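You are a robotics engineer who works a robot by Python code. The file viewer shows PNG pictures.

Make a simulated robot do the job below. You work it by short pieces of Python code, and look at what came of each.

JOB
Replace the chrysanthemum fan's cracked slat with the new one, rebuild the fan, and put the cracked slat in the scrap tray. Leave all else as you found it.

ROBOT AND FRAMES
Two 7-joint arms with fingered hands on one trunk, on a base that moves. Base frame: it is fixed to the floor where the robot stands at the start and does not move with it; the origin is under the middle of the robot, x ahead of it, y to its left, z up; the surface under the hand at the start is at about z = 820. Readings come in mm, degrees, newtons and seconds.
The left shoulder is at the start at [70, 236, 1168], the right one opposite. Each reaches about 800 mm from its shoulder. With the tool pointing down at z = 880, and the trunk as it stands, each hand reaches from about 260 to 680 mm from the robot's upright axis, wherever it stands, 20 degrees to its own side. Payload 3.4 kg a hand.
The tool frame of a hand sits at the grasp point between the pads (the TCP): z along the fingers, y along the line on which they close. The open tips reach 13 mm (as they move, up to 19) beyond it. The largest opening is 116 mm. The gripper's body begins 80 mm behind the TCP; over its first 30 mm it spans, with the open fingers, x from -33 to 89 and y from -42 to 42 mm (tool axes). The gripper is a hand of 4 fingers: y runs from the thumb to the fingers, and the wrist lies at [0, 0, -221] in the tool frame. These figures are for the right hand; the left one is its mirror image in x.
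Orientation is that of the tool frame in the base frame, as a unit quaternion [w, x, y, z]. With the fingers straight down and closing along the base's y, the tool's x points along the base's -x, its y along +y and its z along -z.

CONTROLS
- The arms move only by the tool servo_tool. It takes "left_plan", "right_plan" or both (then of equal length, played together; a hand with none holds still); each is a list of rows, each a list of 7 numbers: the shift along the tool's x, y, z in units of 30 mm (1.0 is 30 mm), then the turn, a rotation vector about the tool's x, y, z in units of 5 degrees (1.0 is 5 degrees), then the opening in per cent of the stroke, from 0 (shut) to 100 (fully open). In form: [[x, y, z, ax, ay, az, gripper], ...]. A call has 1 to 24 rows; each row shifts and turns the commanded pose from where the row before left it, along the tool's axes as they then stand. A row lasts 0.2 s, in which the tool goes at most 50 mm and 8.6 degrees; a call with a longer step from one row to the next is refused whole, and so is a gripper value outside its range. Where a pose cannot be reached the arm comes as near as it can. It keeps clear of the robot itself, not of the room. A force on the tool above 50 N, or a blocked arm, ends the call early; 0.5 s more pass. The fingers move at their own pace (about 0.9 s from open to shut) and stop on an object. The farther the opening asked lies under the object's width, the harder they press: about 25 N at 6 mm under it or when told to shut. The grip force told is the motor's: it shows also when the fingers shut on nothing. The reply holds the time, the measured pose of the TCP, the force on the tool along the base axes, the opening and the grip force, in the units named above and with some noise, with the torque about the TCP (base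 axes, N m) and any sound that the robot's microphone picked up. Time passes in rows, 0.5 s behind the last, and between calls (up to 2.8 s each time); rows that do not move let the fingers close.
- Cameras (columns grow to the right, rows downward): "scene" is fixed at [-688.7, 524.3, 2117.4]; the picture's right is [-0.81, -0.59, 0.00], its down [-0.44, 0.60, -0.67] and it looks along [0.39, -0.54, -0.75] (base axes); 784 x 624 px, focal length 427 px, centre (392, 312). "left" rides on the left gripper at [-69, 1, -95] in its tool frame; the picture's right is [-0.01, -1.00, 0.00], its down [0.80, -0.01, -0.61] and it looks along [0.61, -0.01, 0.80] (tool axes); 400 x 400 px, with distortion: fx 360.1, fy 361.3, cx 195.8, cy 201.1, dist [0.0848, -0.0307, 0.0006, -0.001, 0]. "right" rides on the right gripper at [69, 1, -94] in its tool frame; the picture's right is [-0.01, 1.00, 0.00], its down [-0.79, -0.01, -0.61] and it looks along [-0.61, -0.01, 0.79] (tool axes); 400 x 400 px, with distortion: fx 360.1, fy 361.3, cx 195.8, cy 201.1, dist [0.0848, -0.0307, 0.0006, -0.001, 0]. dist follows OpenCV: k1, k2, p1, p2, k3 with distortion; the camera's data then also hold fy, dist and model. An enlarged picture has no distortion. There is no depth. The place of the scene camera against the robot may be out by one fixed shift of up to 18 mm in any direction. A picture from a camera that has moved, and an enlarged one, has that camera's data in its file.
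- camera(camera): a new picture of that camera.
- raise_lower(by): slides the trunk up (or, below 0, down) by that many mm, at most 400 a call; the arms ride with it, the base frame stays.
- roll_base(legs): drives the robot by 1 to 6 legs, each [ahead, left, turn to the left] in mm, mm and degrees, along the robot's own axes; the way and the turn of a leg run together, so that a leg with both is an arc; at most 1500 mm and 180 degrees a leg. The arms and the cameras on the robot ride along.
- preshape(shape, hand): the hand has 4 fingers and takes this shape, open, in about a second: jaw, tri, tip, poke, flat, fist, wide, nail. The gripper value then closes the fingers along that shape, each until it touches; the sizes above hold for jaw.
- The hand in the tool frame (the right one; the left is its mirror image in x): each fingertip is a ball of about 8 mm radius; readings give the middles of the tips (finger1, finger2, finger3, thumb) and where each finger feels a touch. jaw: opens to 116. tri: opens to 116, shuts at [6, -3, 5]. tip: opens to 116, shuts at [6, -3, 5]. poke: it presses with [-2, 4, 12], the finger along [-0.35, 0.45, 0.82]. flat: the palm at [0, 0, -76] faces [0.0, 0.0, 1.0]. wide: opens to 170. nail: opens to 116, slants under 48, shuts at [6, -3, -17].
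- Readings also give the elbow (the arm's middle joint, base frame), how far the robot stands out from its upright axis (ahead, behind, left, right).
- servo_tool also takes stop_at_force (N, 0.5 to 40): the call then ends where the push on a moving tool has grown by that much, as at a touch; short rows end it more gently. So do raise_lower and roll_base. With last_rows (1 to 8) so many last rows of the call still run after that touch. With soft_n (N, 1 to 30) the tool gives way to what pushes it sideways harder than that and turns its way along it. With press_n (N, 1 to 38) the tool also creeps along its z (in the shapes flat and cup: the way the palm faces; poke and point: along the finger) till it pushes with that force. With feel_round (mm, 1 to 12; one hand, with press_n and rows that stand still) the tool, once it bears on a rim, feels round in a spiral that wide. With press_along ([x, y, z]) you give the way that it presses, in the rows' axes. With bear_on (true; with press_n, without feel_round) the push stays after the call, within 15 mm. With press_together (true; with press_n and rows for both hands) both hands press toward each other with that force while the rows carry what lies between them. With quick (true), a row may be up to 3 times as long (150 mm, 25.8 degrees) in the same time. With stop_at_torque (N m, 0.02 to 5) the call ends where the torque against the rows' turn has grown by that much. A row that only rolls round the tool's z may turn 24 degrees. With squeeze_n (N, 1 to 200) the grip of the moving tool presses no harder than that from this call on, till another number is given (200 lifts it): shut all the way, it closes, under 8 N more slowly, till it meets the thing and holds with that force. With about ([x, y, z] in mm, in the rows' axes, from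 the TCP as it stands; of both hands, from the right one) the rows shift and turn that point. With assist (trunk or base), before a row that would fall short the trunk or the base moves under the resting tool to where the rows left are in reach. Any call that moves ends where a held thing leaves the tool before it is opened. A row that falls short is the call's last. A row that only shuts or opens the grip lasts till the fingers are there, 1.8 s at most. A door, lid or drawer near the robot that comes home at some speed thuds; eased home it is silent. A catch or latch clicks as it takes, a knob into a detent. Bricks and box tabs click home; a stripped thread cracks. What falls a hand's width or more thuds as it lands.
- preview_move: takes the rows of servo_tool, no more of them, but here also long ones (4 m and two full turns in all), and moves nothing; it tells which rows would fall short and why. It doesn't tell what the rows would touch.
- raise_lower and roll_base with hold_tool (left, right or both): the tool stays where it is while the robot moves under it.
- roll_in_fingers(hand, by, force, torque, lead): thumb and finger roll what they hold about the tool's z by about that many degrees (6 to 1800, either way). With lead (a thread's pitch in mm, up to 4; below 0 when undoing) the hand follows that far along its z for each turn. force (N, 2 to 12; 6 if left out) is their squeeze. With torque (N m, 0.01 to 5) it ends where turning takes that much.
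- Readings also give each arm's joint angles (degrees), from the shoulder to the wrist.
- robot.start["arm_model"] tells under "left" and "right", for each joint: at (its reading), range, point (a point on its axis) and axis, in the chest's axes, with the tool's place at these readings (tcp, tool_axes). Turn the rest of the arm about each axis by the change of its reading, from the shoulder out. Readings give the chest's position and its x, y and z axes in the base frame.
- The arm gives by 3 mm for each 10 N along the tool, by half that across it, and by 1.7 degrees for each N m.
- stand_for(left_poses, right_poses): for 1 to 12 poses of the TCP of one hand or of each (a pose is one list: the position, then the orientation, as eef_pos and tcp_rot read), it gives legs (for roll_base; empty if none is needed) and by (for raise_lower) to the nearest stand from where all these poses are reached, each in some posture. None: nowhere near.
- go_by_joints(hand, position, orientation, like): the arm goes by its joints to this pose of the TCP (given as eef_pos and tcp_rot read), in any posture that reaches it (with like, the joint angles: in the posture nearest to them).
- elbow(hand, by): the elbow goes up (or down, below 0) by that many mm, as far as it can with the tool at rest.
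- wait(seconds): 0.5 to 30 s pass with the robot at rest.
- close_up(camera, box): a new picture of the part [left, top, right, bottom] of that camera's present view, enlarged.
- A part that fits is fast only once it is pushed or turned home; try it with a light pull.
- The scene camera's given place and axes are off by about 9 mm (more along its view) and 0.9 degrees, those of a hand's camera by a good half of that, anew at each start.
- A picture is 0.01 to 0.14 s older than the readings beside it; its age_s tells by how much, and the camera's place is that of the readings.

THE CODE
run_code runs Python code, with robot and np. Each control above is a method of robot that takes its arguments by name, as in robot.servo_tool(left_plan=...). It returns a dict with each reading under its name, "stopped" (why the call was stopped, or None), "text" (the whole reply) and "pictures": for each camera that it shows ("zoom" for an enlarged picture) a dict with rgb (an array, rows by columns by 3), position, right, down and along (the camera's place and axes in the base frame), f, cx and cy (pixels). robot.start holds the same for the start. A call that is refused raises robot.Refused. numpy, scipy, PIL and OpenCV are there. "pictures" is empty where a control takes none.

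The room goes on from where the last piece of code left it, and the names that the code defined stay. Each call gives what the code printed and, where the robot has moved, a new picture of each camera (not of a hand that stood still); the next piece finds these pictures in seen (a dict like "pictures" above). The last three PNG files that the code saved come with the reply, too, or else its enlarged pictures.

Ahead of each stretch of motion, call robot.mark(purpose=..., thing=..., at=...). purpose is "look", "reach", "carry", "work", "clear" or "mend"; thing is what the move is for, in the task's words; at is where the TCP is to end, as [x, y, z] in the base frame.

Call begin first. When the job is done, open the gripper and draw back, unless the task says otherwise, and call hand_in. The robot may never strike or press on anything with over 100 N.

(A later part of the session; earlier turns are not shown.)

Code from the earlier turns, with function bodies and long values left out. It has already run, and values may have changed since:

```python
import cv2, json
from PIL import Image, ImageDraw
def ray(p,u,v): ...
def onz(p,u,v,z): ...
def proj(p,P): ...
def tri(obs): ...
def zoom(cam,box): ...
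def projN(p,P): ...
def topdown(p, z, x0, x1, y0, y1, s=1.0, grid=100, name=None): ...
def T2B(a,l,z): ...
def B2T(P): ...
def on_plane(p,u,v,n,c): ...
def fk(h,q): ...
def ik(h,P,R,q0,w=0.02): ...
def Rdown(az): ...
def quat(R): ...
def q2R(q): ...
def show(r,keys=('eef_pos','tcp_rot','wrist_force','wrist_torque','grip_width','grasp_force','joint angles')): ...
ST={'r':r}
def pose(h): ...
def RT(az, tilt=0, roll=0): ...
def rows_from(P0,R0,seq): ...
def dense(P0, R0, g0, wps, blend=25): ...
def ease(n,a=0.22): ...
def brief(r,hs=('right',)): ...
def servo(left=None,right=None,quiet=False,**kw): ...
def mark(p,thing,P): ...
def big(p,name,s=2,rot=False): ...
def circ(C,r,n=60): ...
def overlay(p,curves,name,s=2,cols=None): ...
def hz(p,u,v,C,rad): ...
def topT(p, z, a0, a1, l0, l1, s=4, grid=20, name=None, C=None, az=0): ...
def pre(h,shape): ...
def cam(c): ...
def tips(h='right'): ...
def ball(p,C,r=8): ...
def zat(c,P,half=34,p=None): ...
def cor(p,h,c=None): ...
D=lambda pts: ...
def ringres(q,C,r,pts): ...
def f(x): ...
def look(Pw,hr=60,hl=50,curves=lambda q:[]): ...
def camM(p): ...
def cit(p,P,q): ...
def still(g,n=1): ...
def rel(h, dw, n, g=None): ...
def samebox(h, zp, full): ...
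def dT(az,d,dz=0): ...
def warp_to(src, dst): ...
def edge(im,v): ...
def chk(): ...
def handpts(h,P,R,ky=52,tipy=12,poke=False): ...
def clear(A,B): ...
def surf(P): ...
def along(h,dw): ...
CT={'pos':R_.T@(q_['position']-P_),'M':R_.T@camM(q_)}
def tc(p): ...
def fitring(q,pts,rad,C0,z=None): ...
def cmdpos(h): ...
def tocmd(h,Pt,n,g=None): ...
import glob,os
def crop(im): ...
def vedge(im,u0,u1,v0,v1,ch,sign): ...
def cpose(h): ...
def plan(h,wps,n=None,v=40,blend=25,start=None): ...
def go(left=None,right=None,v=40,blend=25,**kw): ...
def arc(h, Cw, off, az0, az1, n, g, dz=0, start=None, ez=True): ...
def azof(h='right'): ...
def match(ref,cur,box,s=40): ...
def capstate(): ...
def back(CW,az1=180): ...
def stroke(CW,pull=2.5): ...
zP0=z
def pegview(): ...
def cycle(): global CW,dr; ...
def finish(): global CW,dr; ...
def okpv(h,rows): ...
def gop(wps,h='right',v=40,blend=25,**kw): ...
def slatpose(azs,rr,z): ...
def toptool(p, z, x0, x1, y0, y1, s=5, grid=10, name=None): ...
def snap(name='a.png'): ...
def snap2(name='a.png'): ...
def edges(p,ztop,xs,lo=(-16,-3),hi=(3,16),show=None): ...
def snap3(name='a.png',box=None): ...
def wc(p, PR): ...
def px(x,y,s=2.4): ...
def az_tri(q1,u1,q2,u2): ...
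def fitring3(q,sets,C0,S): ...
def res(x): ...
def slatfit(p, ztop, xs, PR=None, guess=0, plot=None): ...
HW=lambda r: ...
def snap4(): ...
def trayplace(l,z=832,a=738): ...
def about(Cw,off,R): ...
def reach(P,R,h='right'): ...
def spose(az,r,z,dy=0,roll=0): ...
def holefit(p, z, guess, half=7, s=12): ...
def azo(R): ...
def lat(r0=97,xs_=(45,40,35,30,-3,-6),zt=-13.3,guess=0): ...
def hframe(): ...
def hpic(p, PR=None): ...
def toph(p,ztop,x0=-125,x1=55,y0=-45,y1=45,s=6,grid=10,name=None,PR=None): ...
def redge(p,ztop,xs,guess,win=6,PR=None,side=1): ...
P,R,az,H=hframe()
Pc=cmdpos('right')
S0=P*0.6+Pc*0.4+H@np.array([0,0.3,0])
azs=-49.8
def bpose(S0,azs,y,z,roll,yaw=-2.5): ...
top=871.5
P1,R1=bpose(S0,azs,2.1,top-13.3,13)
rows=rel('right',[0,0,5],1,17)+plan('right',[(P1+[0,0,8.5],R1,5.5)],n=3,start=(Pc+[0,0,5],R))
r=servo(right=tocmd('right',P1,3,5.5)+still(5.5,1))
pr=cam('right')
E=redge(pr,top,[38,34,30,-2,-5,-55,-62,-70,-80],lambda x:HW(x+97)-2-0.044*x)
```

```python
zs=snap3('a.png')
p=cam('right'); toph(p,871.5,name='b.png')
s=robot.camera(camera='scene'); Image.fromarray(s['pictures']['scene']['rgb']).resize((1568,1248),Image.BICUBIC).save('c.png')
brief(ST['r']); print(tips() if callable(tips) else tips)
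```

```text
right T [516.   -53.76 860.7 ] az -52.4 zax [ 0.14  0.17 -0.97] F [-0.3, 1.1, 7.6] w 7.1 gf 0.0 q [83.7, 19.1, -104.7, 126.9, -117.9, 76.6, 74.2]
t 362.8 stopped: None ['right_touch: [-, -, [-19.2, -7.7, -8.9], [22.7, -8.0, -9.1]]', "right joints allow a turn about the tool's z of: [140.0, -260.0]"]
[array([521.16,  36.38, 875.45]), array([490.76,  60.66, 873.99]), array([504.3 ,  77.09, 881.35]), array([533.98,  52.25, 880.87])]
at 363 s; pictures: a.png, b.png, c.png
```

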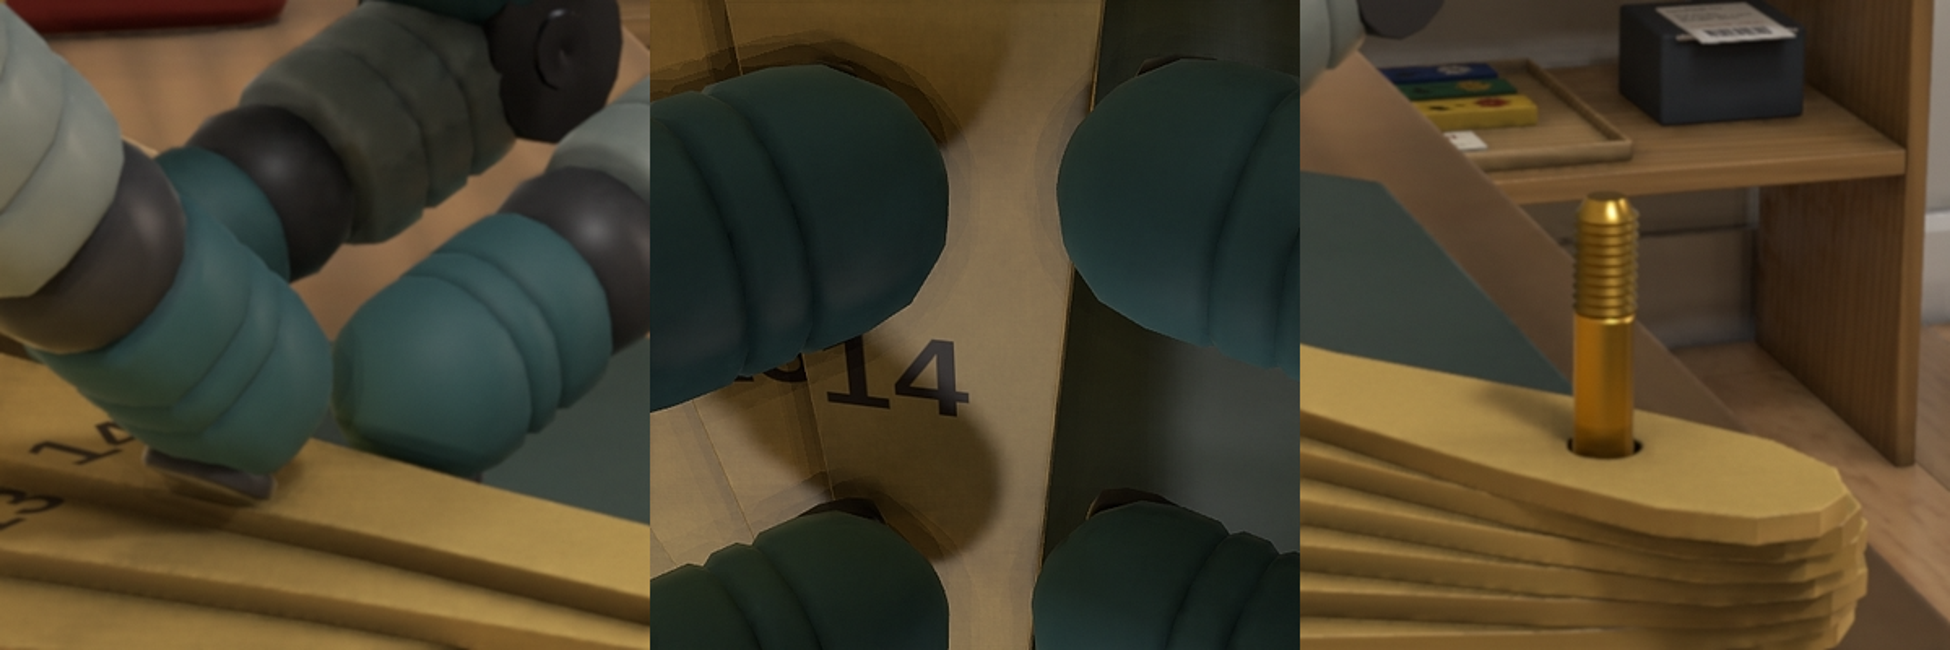

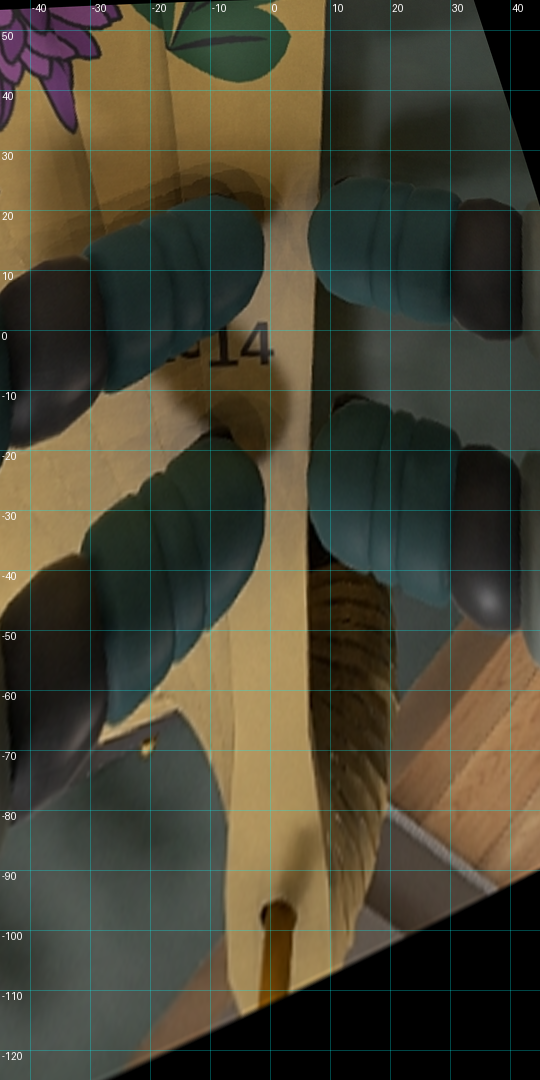

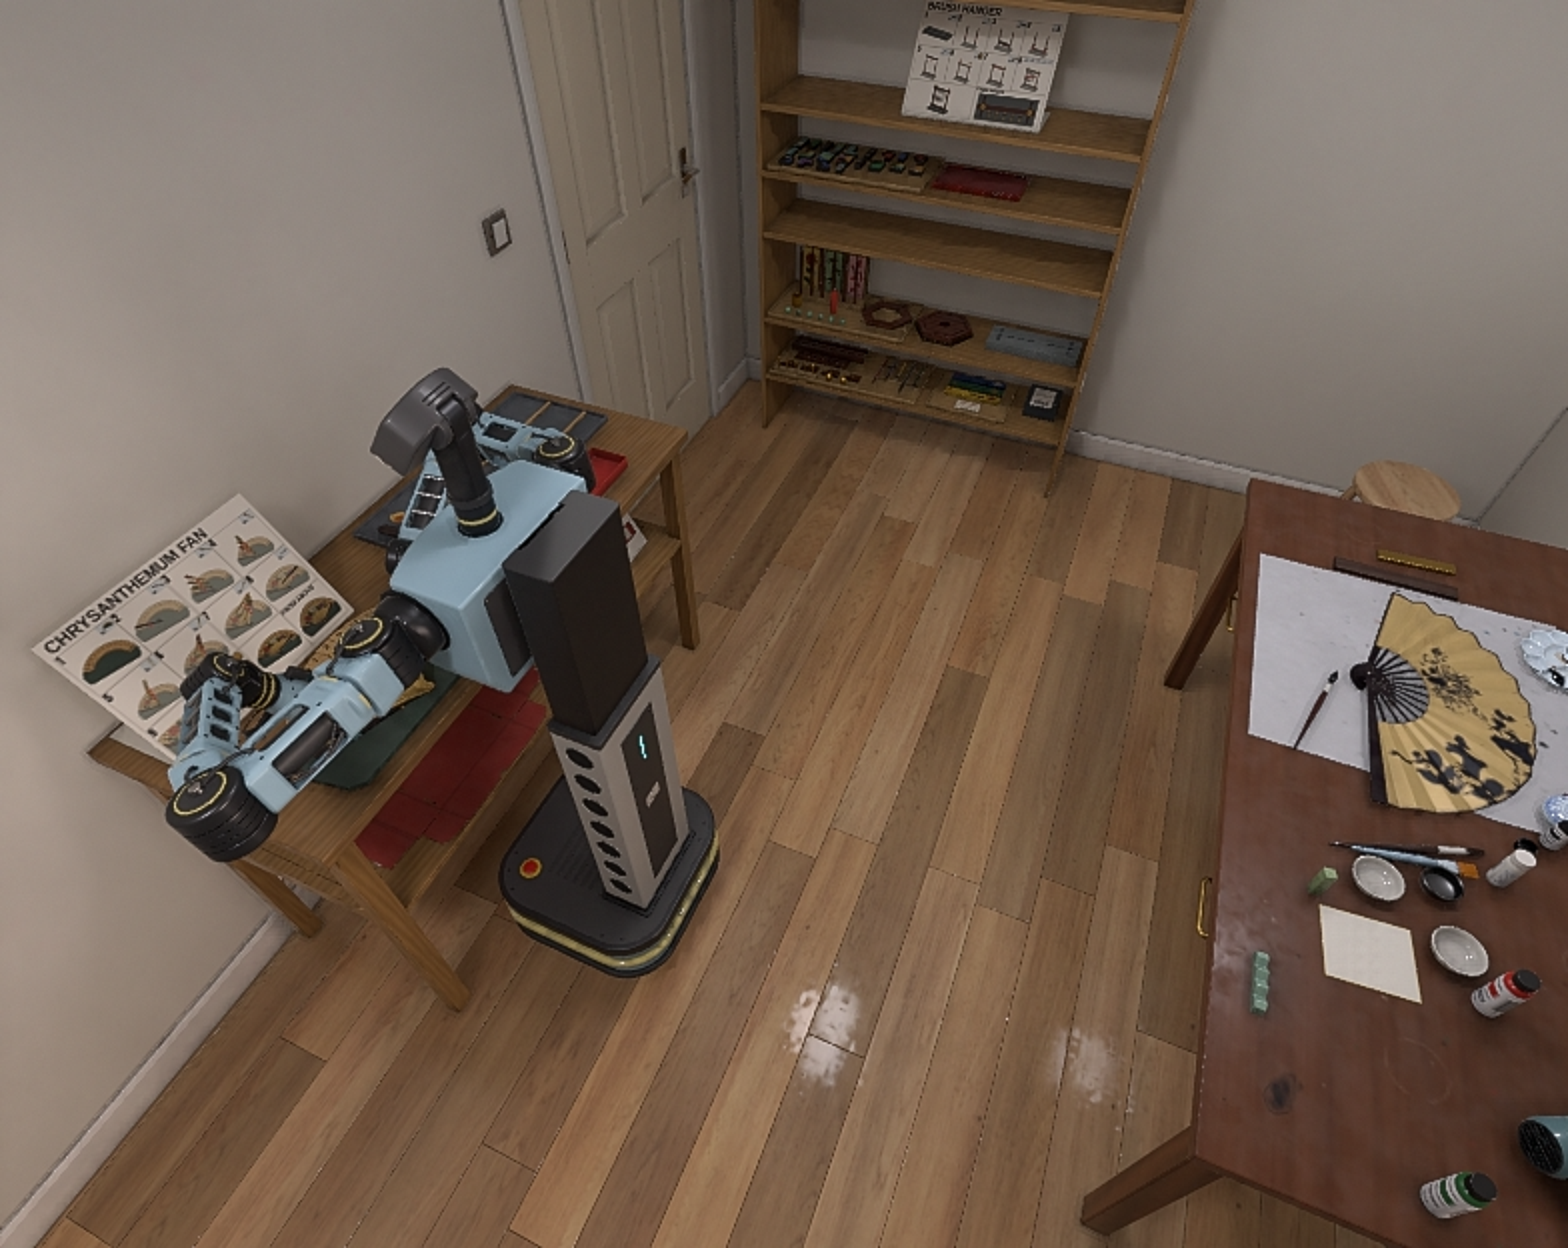

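```python
z=zoom('scene',[10,240,185,385]);print(z['rgb'].shape);Image.fromarray(z['rgb']).resize((1570,1300),Image.BICUBIC).save('a.png')
for k in ['left','right']:
    Image.fromarray(cam(k)['rgb']).resize((800,800),Image.BICUBIC).save(k+'.png')
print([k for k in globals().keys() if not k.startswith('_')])
```

```text
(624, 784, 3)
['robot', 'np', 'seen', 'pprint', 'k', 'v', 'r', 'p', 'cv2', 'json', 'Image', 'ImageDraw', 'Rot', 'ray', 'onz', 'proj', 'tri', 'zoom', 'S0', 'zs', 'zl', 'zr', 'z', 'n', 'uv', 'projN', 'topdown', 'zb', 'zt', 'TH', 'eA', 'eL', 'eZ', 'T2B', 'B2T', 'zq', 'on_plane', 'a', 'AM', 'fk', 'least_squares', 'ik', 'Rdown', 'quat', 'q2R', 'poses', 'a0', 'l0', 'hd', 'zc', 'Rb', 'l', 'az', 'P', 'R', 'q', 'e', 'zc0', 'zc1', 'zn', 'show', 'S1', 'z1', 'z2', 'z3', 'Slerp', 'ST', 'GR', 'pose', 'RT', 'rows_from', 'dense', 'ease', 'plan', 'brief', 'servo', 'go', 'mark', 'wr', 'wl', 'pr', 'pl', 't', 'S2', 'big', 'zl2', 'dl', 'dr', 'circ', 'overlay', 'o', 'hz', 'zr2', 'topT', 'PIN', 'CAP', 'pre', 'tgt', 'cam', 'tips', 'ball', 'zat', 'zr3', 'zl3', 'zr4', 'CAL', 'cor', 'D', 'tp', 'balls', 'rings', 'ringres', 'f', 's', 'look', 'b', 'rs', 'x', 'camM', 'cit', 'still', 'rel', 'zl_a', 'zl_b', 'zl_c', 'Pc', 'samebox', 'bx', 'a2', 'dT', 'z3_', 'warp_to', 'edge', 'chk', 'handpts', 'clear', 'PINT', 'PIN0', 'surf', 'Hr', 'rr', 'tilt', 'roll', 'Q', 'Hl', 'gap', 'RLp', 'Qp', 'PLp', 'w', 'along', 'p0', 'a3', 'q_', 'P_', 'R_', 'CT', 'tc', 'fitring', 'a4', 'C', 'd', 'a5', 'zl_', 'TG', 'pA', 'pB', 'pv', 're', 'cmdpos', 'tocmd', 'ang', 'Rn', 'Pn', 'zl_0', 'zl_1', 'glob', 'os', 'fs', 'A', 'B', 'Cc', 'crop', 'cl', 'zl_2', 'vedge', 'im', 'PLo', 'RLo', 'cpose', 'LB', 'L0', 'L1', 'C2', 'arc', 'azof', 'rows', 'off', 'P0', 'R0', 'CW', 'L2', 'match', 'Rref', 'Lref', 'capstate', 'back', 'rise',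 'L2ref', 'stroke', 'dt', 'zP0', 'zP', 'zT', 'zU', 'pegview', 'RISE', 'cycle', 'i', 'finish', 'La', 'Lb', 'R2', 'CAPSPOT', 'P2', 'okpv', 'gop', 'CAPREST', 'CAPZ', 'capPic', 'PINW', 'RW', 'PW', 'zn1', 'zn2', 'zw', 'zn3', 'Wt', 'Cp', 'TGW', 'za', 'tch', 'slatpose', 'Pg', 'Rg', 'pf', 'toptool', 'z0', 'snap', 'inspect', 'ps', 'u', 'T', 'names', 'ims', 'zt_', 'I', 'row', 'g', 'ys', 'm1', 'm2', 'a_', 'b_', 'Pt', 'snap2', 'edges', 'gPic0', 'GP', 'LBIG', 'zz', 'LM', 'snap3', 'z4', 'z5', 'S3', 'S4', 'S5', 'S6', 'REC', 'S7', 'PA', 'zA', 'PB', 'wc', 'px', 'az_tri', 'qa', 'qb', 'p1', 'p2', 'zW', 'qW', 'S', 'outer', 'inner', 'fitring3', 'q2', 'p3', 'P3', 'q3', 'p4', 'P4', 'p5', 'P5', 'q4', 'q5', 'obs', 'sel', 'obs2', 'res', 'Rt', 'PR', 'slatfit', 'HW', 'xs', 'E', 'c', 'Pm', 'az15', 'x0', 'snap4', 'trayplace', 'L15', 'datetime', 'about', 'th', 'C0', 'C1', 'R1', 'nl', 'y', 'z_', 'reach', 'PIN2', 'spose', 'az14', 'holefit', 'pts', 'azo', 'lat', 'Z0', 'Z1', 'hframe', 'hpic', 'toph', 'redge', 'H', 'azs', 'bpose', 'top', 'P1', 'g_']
at 363 s; pictures: a.png, left.png, right.png
```

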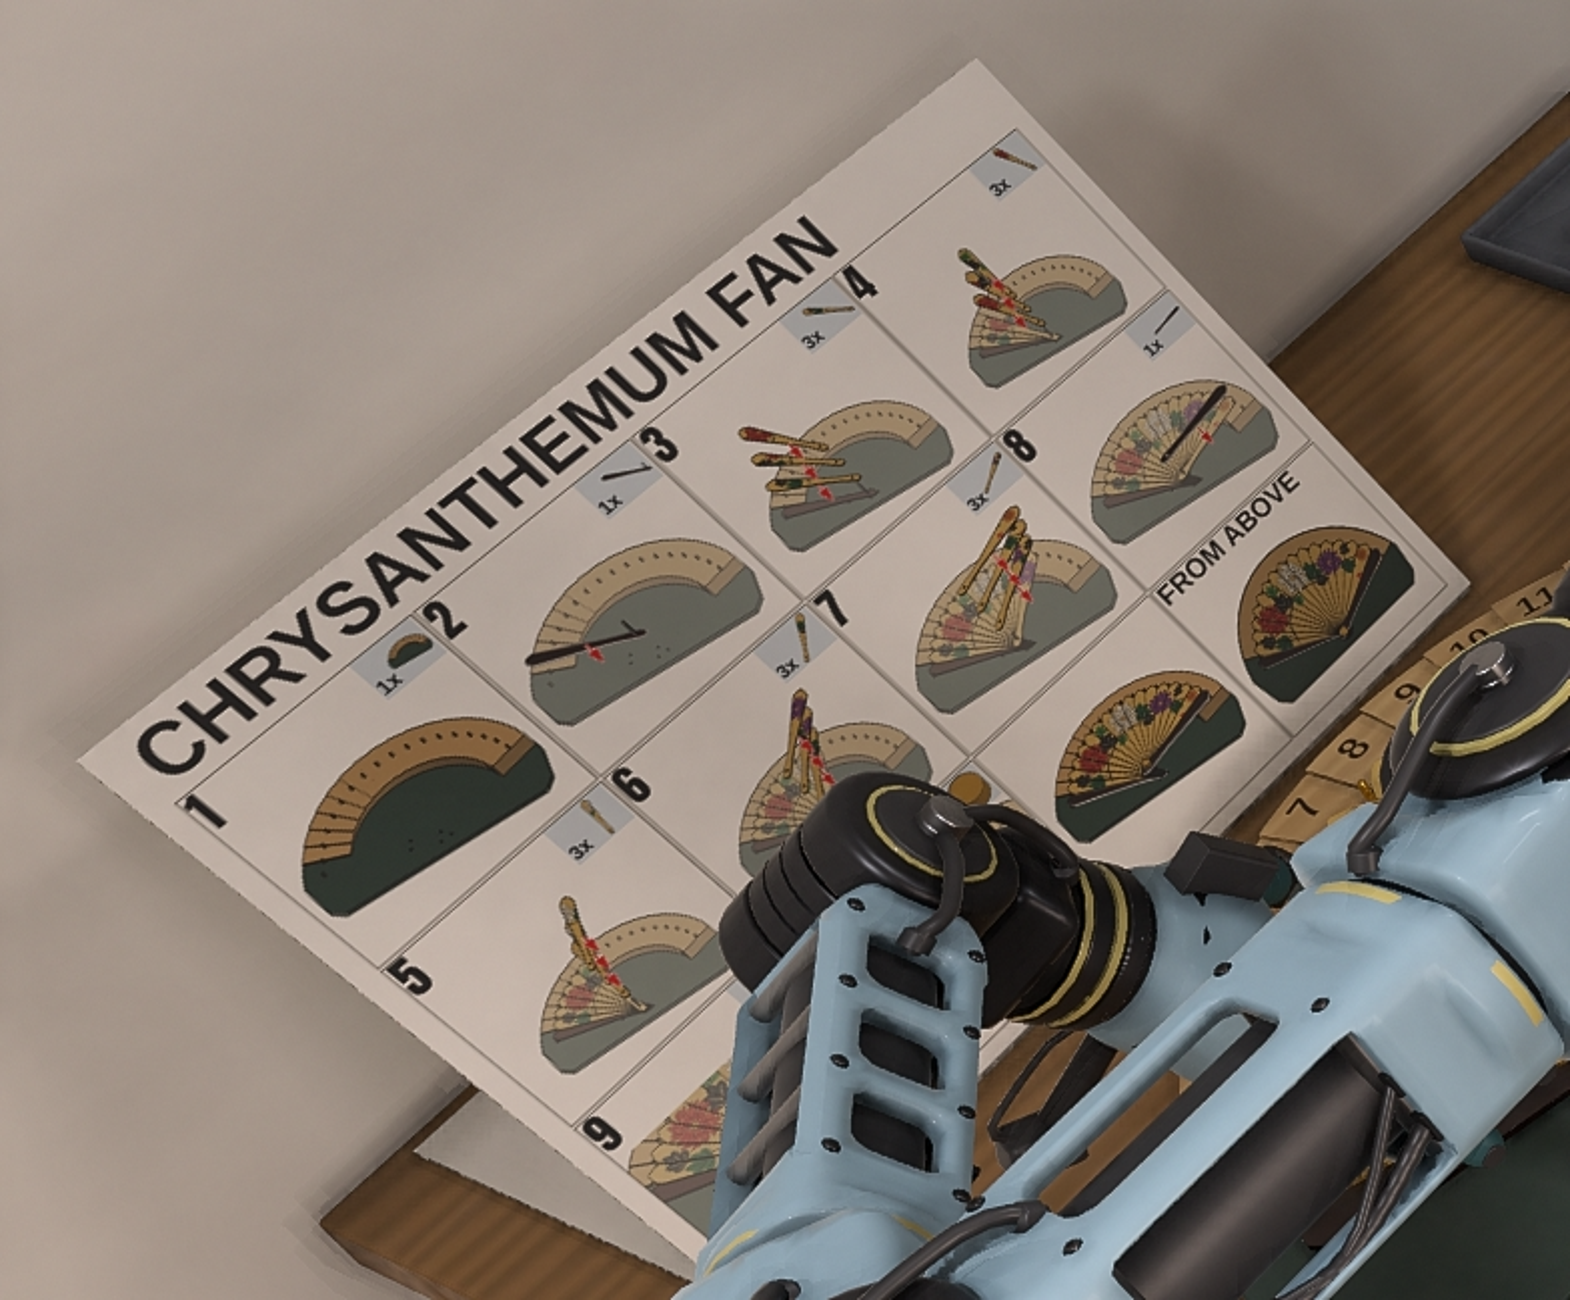

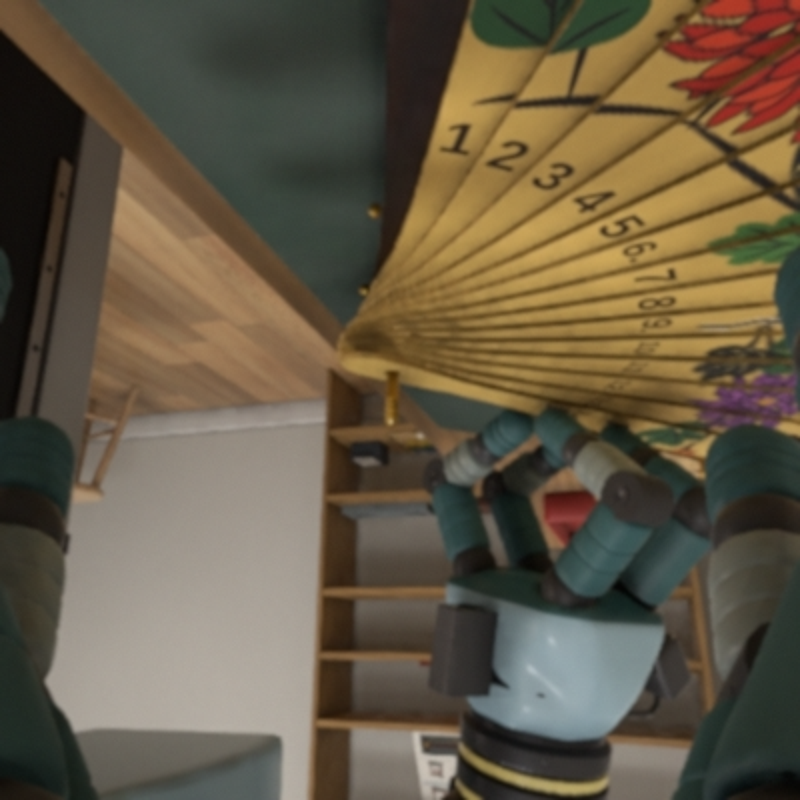

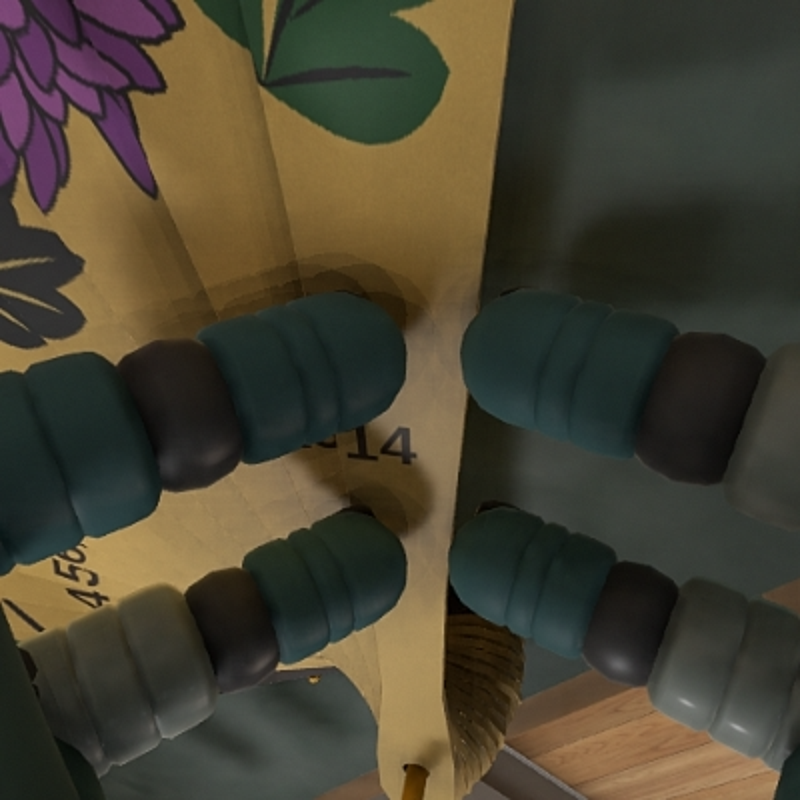

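```python
Pc,Rc=cpose('right');az=azo(Rc);print(B2T(Pc),az)
tp=ST['r']['right_fingertips'];print(tp)
# right ball centre (command)
Cr=Pc+Rc@np.array([0,11.5,-18.])
R1=RT(azs-2.5,0,20)
C1=Cr+dT(azs-90,-10.3,-0.3)
P1=C1-R1@np.array([0,6.3,-18.])
print(B2T(P1), (P1-Pc)@dT(azs-90,1))
```

```text
[515.61 -53.   858.04] -52.39659341837315
[[19.7, 10.8, -17.6], [-19.2, 11.9, -16.4], [-19.3, -10.5, -18.8], [19.4, -10.3, -18.3]]
[520.94 -48.25 857.93] -7.133692693858635
at 363 s; pictures: scene
```

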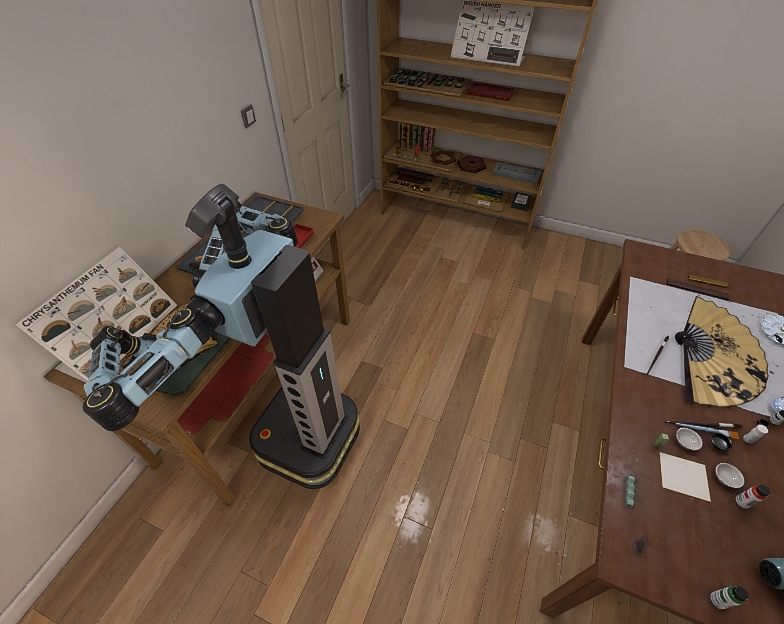

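```python
mark('reach','slat 14',P1)
rows=plan('right',[(P1,R1,0)],n=4)
for r_ in rows:r_[6]=0.
rows+=still(0,3)
r=servo(right=rows,squeeze_n=7.5)
print(r['right_fingertips'])
zs=snap3('a.png');toph(cam('right'),871.5,name='b.png')
```

```text
right T [520.67 -49.37 860.8 ] az -52.4 zax [ 0.22  0.26 -0.94] F [0.0, 0.0, 6.1] w 0.0 gf 7.3 q [83.1, 20.5, -106.8, 130.0, -127.2, 75.0, 78.2]
t 364.5 stopped: None ["right joints allow a turn about the tool's z of: [140.0, -240.0]"]
[[18.7, 5.1, -20.8], [-18.9, 3.4, -18.5], [-19.3, -4.5, -20.1], [18.7, -5.5, -18.9]]
at 365 s; pictures: scene, right, a.png, b.png
```

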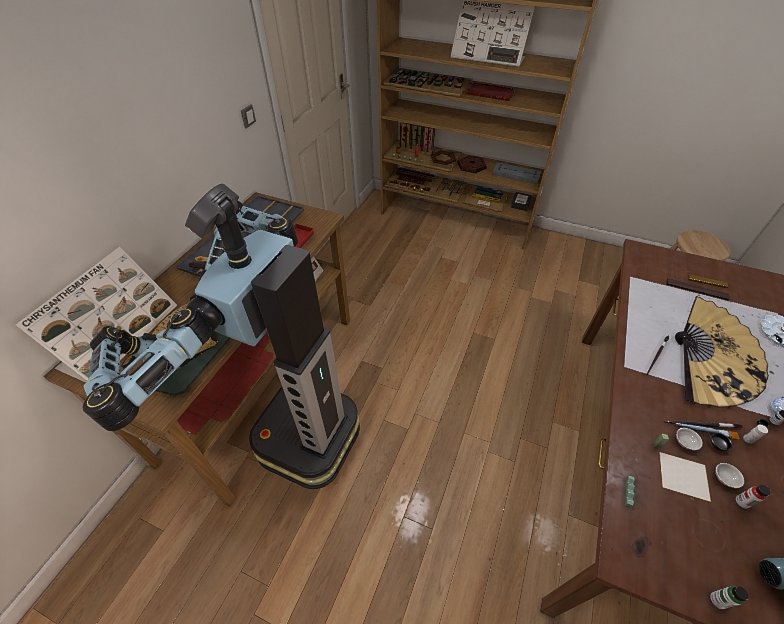

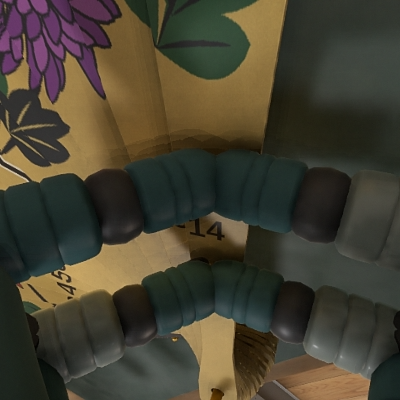

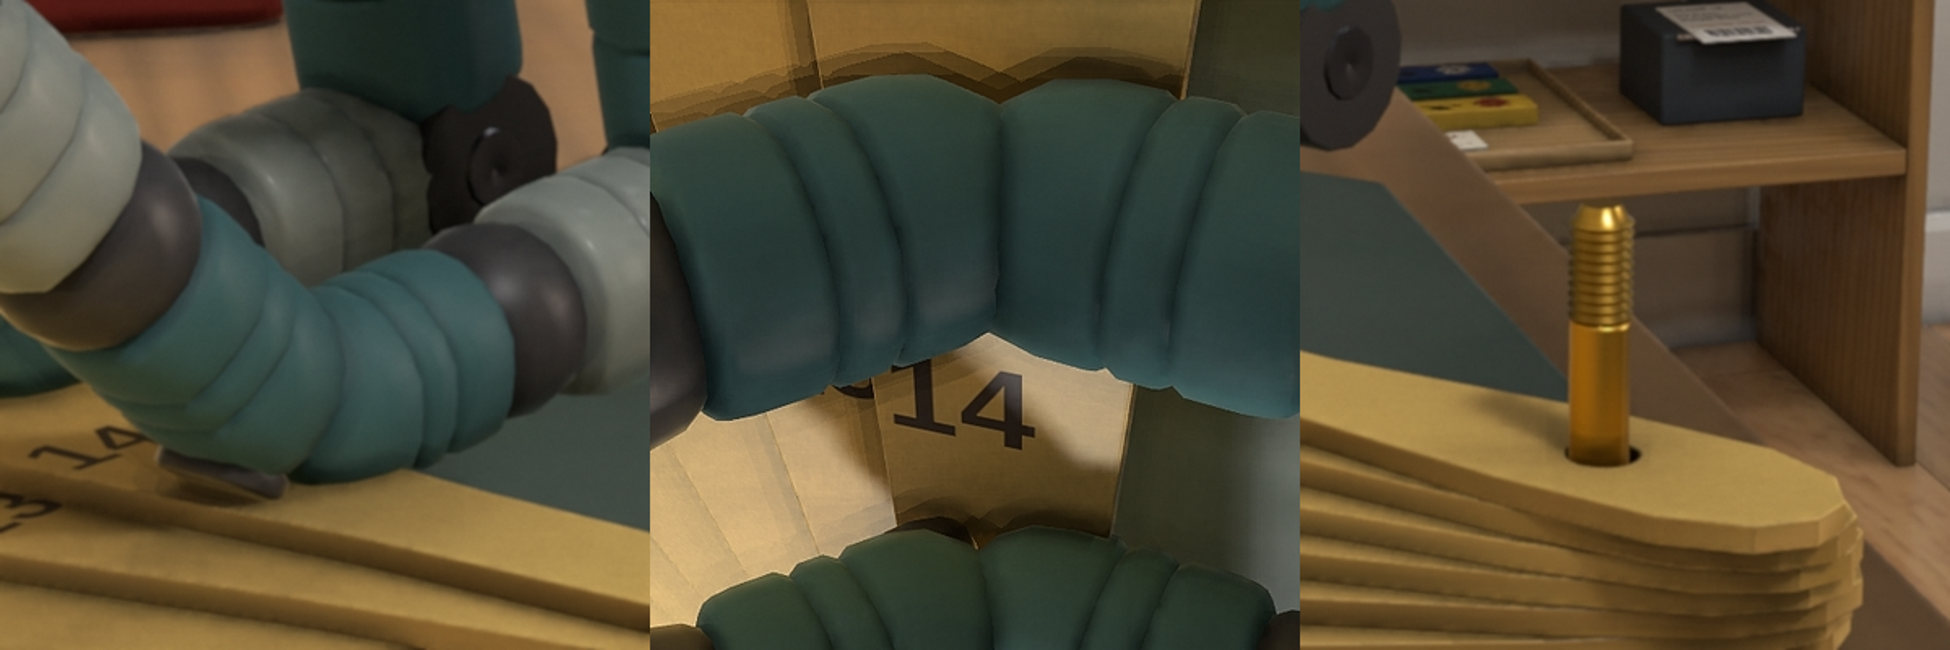

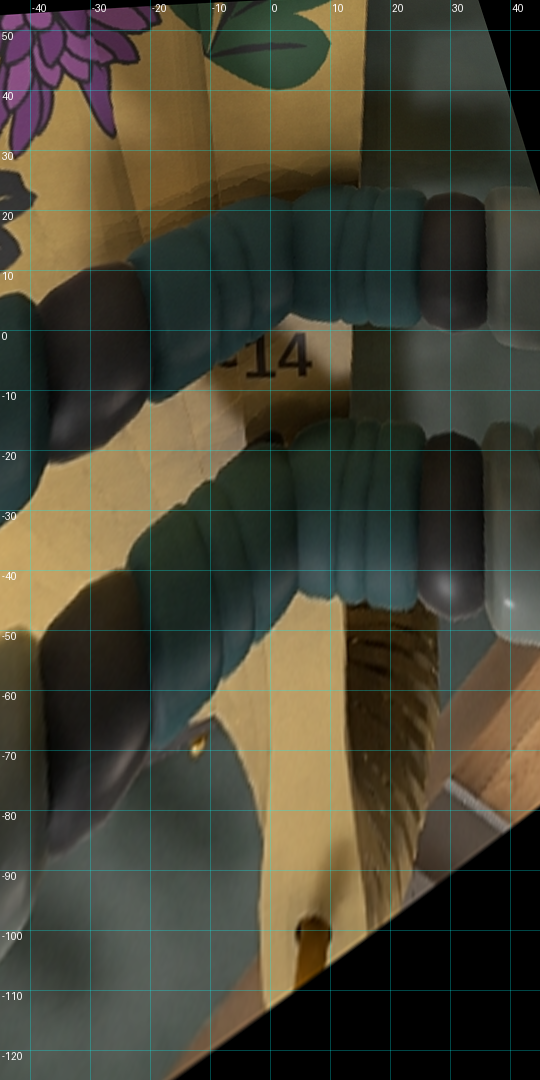

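```python
P,R=pose('right');tg=P+np.array([0,0,9.]);mark('carry','slat 14',tg)
r=servo(right=tocmd('right',tg,4),stop_at_force=12)
print(r['right_fingertips'])
zs=snap3('a.png');toph(cam('right'),880.5,name='b.png')
```

```text
right T [518.6  -49.01 869.1 ] az -52.4 zax [ 0.22  0.26 -0.94] F [1.0, 0.1, -0.5] w 0.0 gf 7.5 q [83.9, 20.7, -105.5, 131.0, -125.7, 76.0, 78.2]
t 366.2 stopped: None ["right joints allow a turn about the tool's z of: [140.0, -260.0]"]
[[19.2, 4.9, -19.1], [-18.9, 3.4, -18.5], [-19.3, -4.6, -19.1], [19.2, -5.4, -19.1]]
at 366 s; pictures: scene, right, a.png, b.png
```

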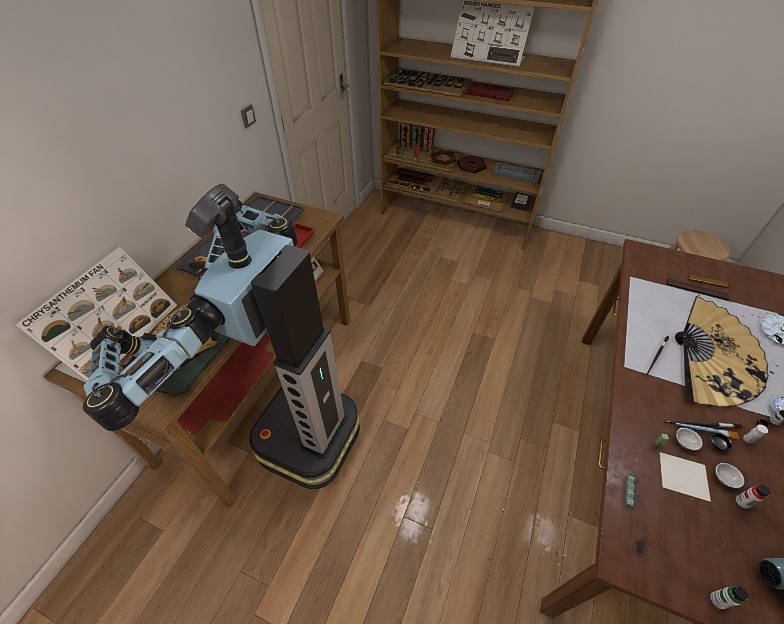

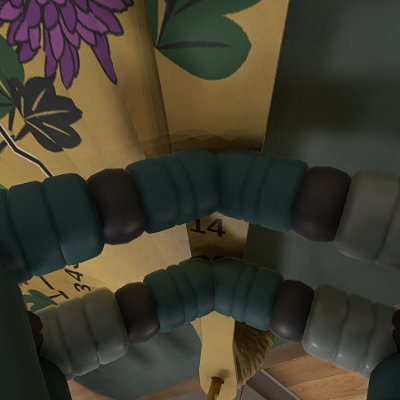

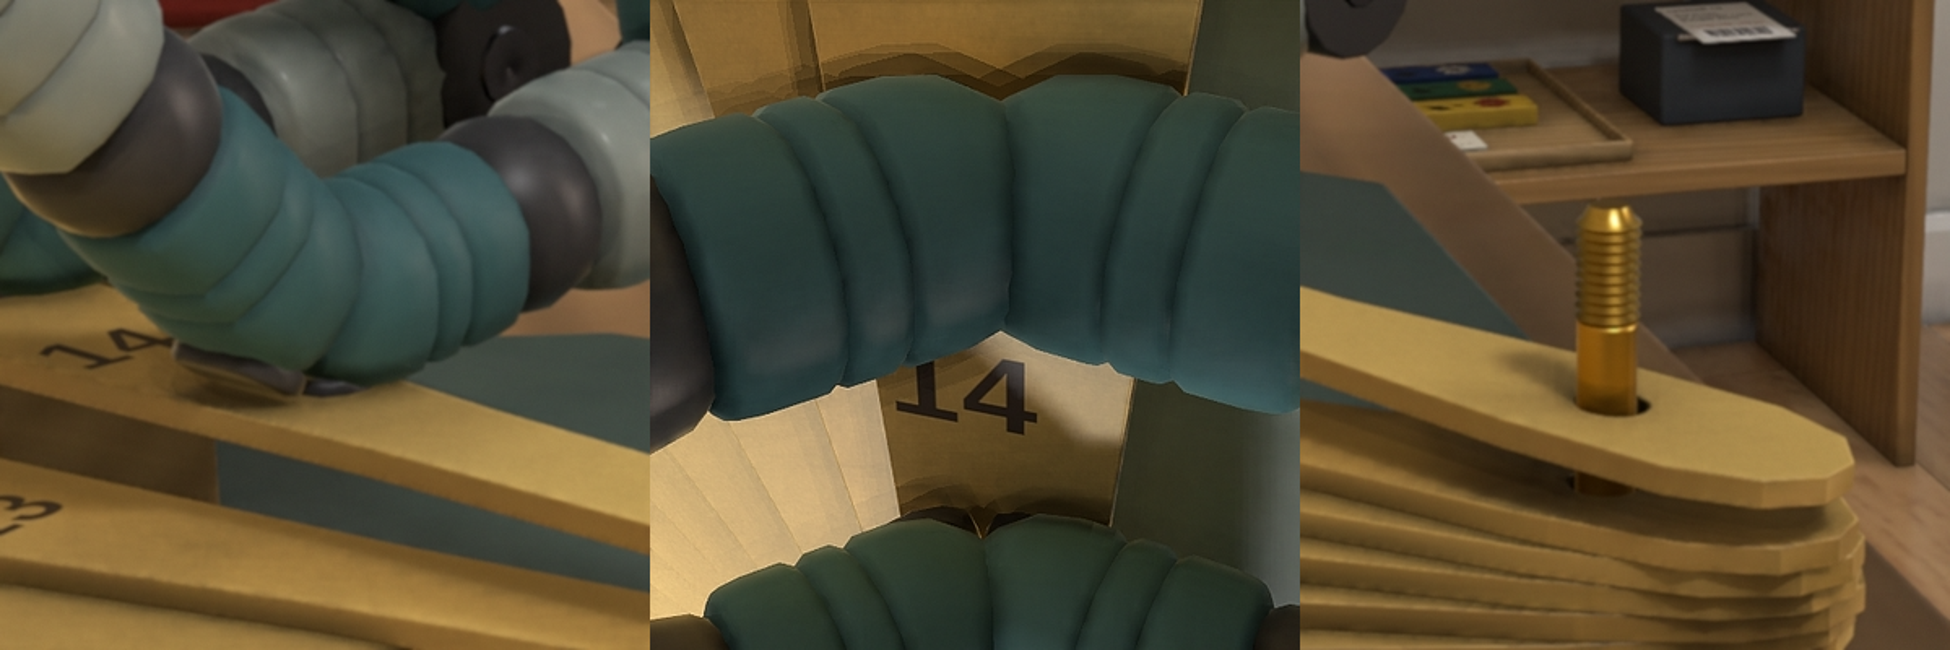

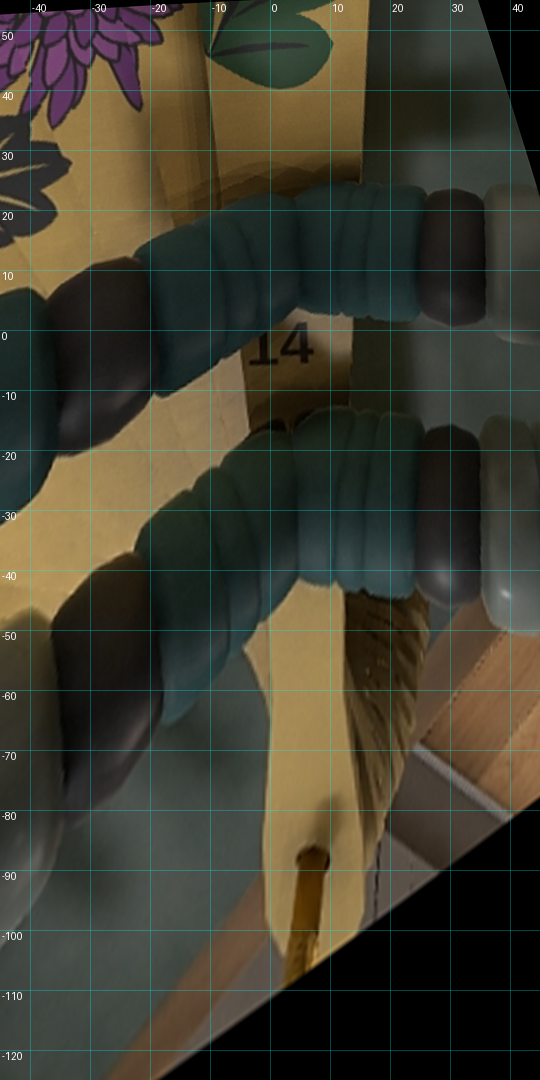

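```python
z1=zoom('right',[190,360,245,400]);z2=zoom('left',[185,180,210,205]);z3=zoom('left',[290,170,400,260])
Image.fromarray(np.hstack([cv2.resize(z1['rgb'],(894,650)),cv2.resize(z2['rgb'][::-1,::-1],(650,650)),cv2.resize(z3['rgb'][::-1,::-1],(794,650))])).save('a.png')
print(B2T(cmdpos('right')))
```

```text
[519.89 -49.   869.76]
at 366 s; pictures: scene
```

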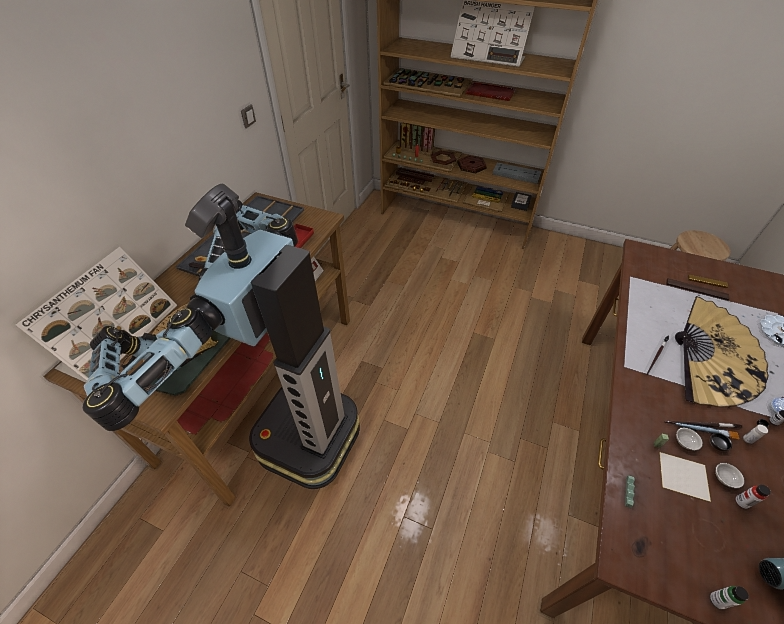

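View a.png

```text
The path a.png is not an absolute path, it should start with `/`. Maybe you meant /a.png?
```

```python
print(os.getcwd());Image.open('a.png').save('b.png')
```

```text
/workdir/runs/start0
at 366 s; pictures: none, as the robot has not moved
```

View /workdir/runs/start0/a.png

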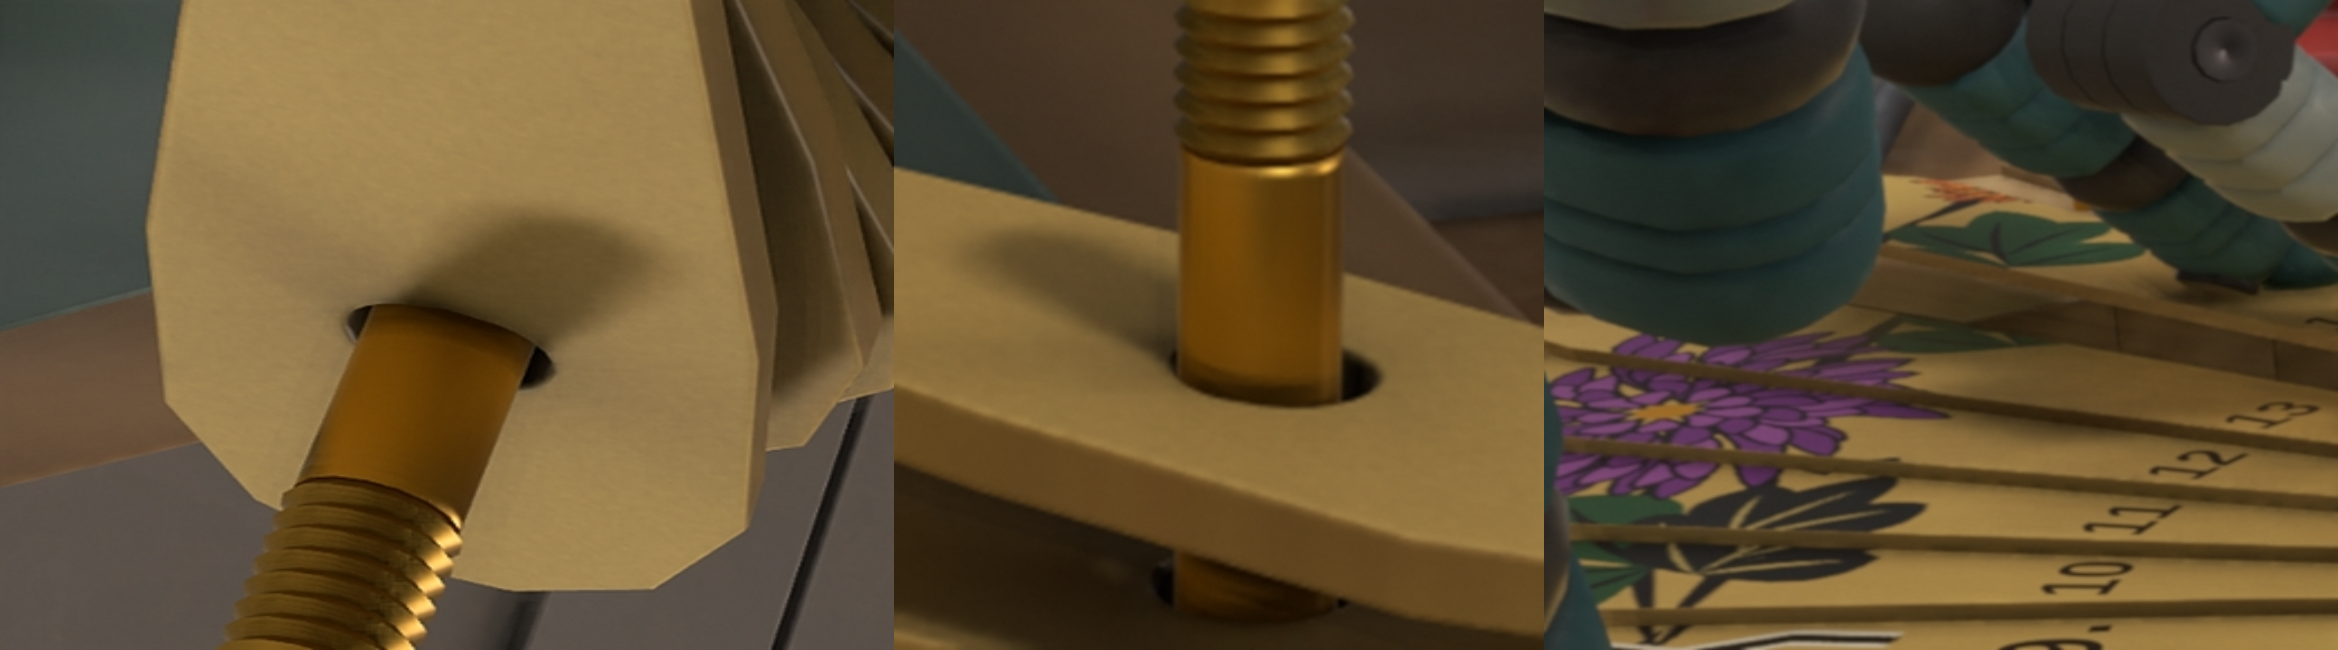

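```python
tg=cmdpos('right')+dT(azs,0.8,27);mark('carry','slat 14',tg)
r=servo(right=tocmd('right',tg,6),stop_at_force=8)
zs=snap3('a.png');toph(cam('right'),906,name='b.png')
zz=zoom('left',[150,80,260,190]);Image.fromarray(np.hstack([zz['rgb'][::-1,::-1],zP0['rgb'][::-1,::-1]])).save('c.png')
```

```text
right T [520.64 -49.98 896.6 ] az -52.2 zax [ 0.21  0.26 -0.94] F [-0.5, 0.4, -1.0] w 0.0 gf 7.7 q [86.3, 21.6, -101.6, 132.8, -120.9, 78.1, 77.2]
t 367.9 stopped: None ["right joints allow a turn about the tool's z of: [140.0, -280.0]"]
at 368 s; pictures: scene, right, a.png, b.png, c.png
```

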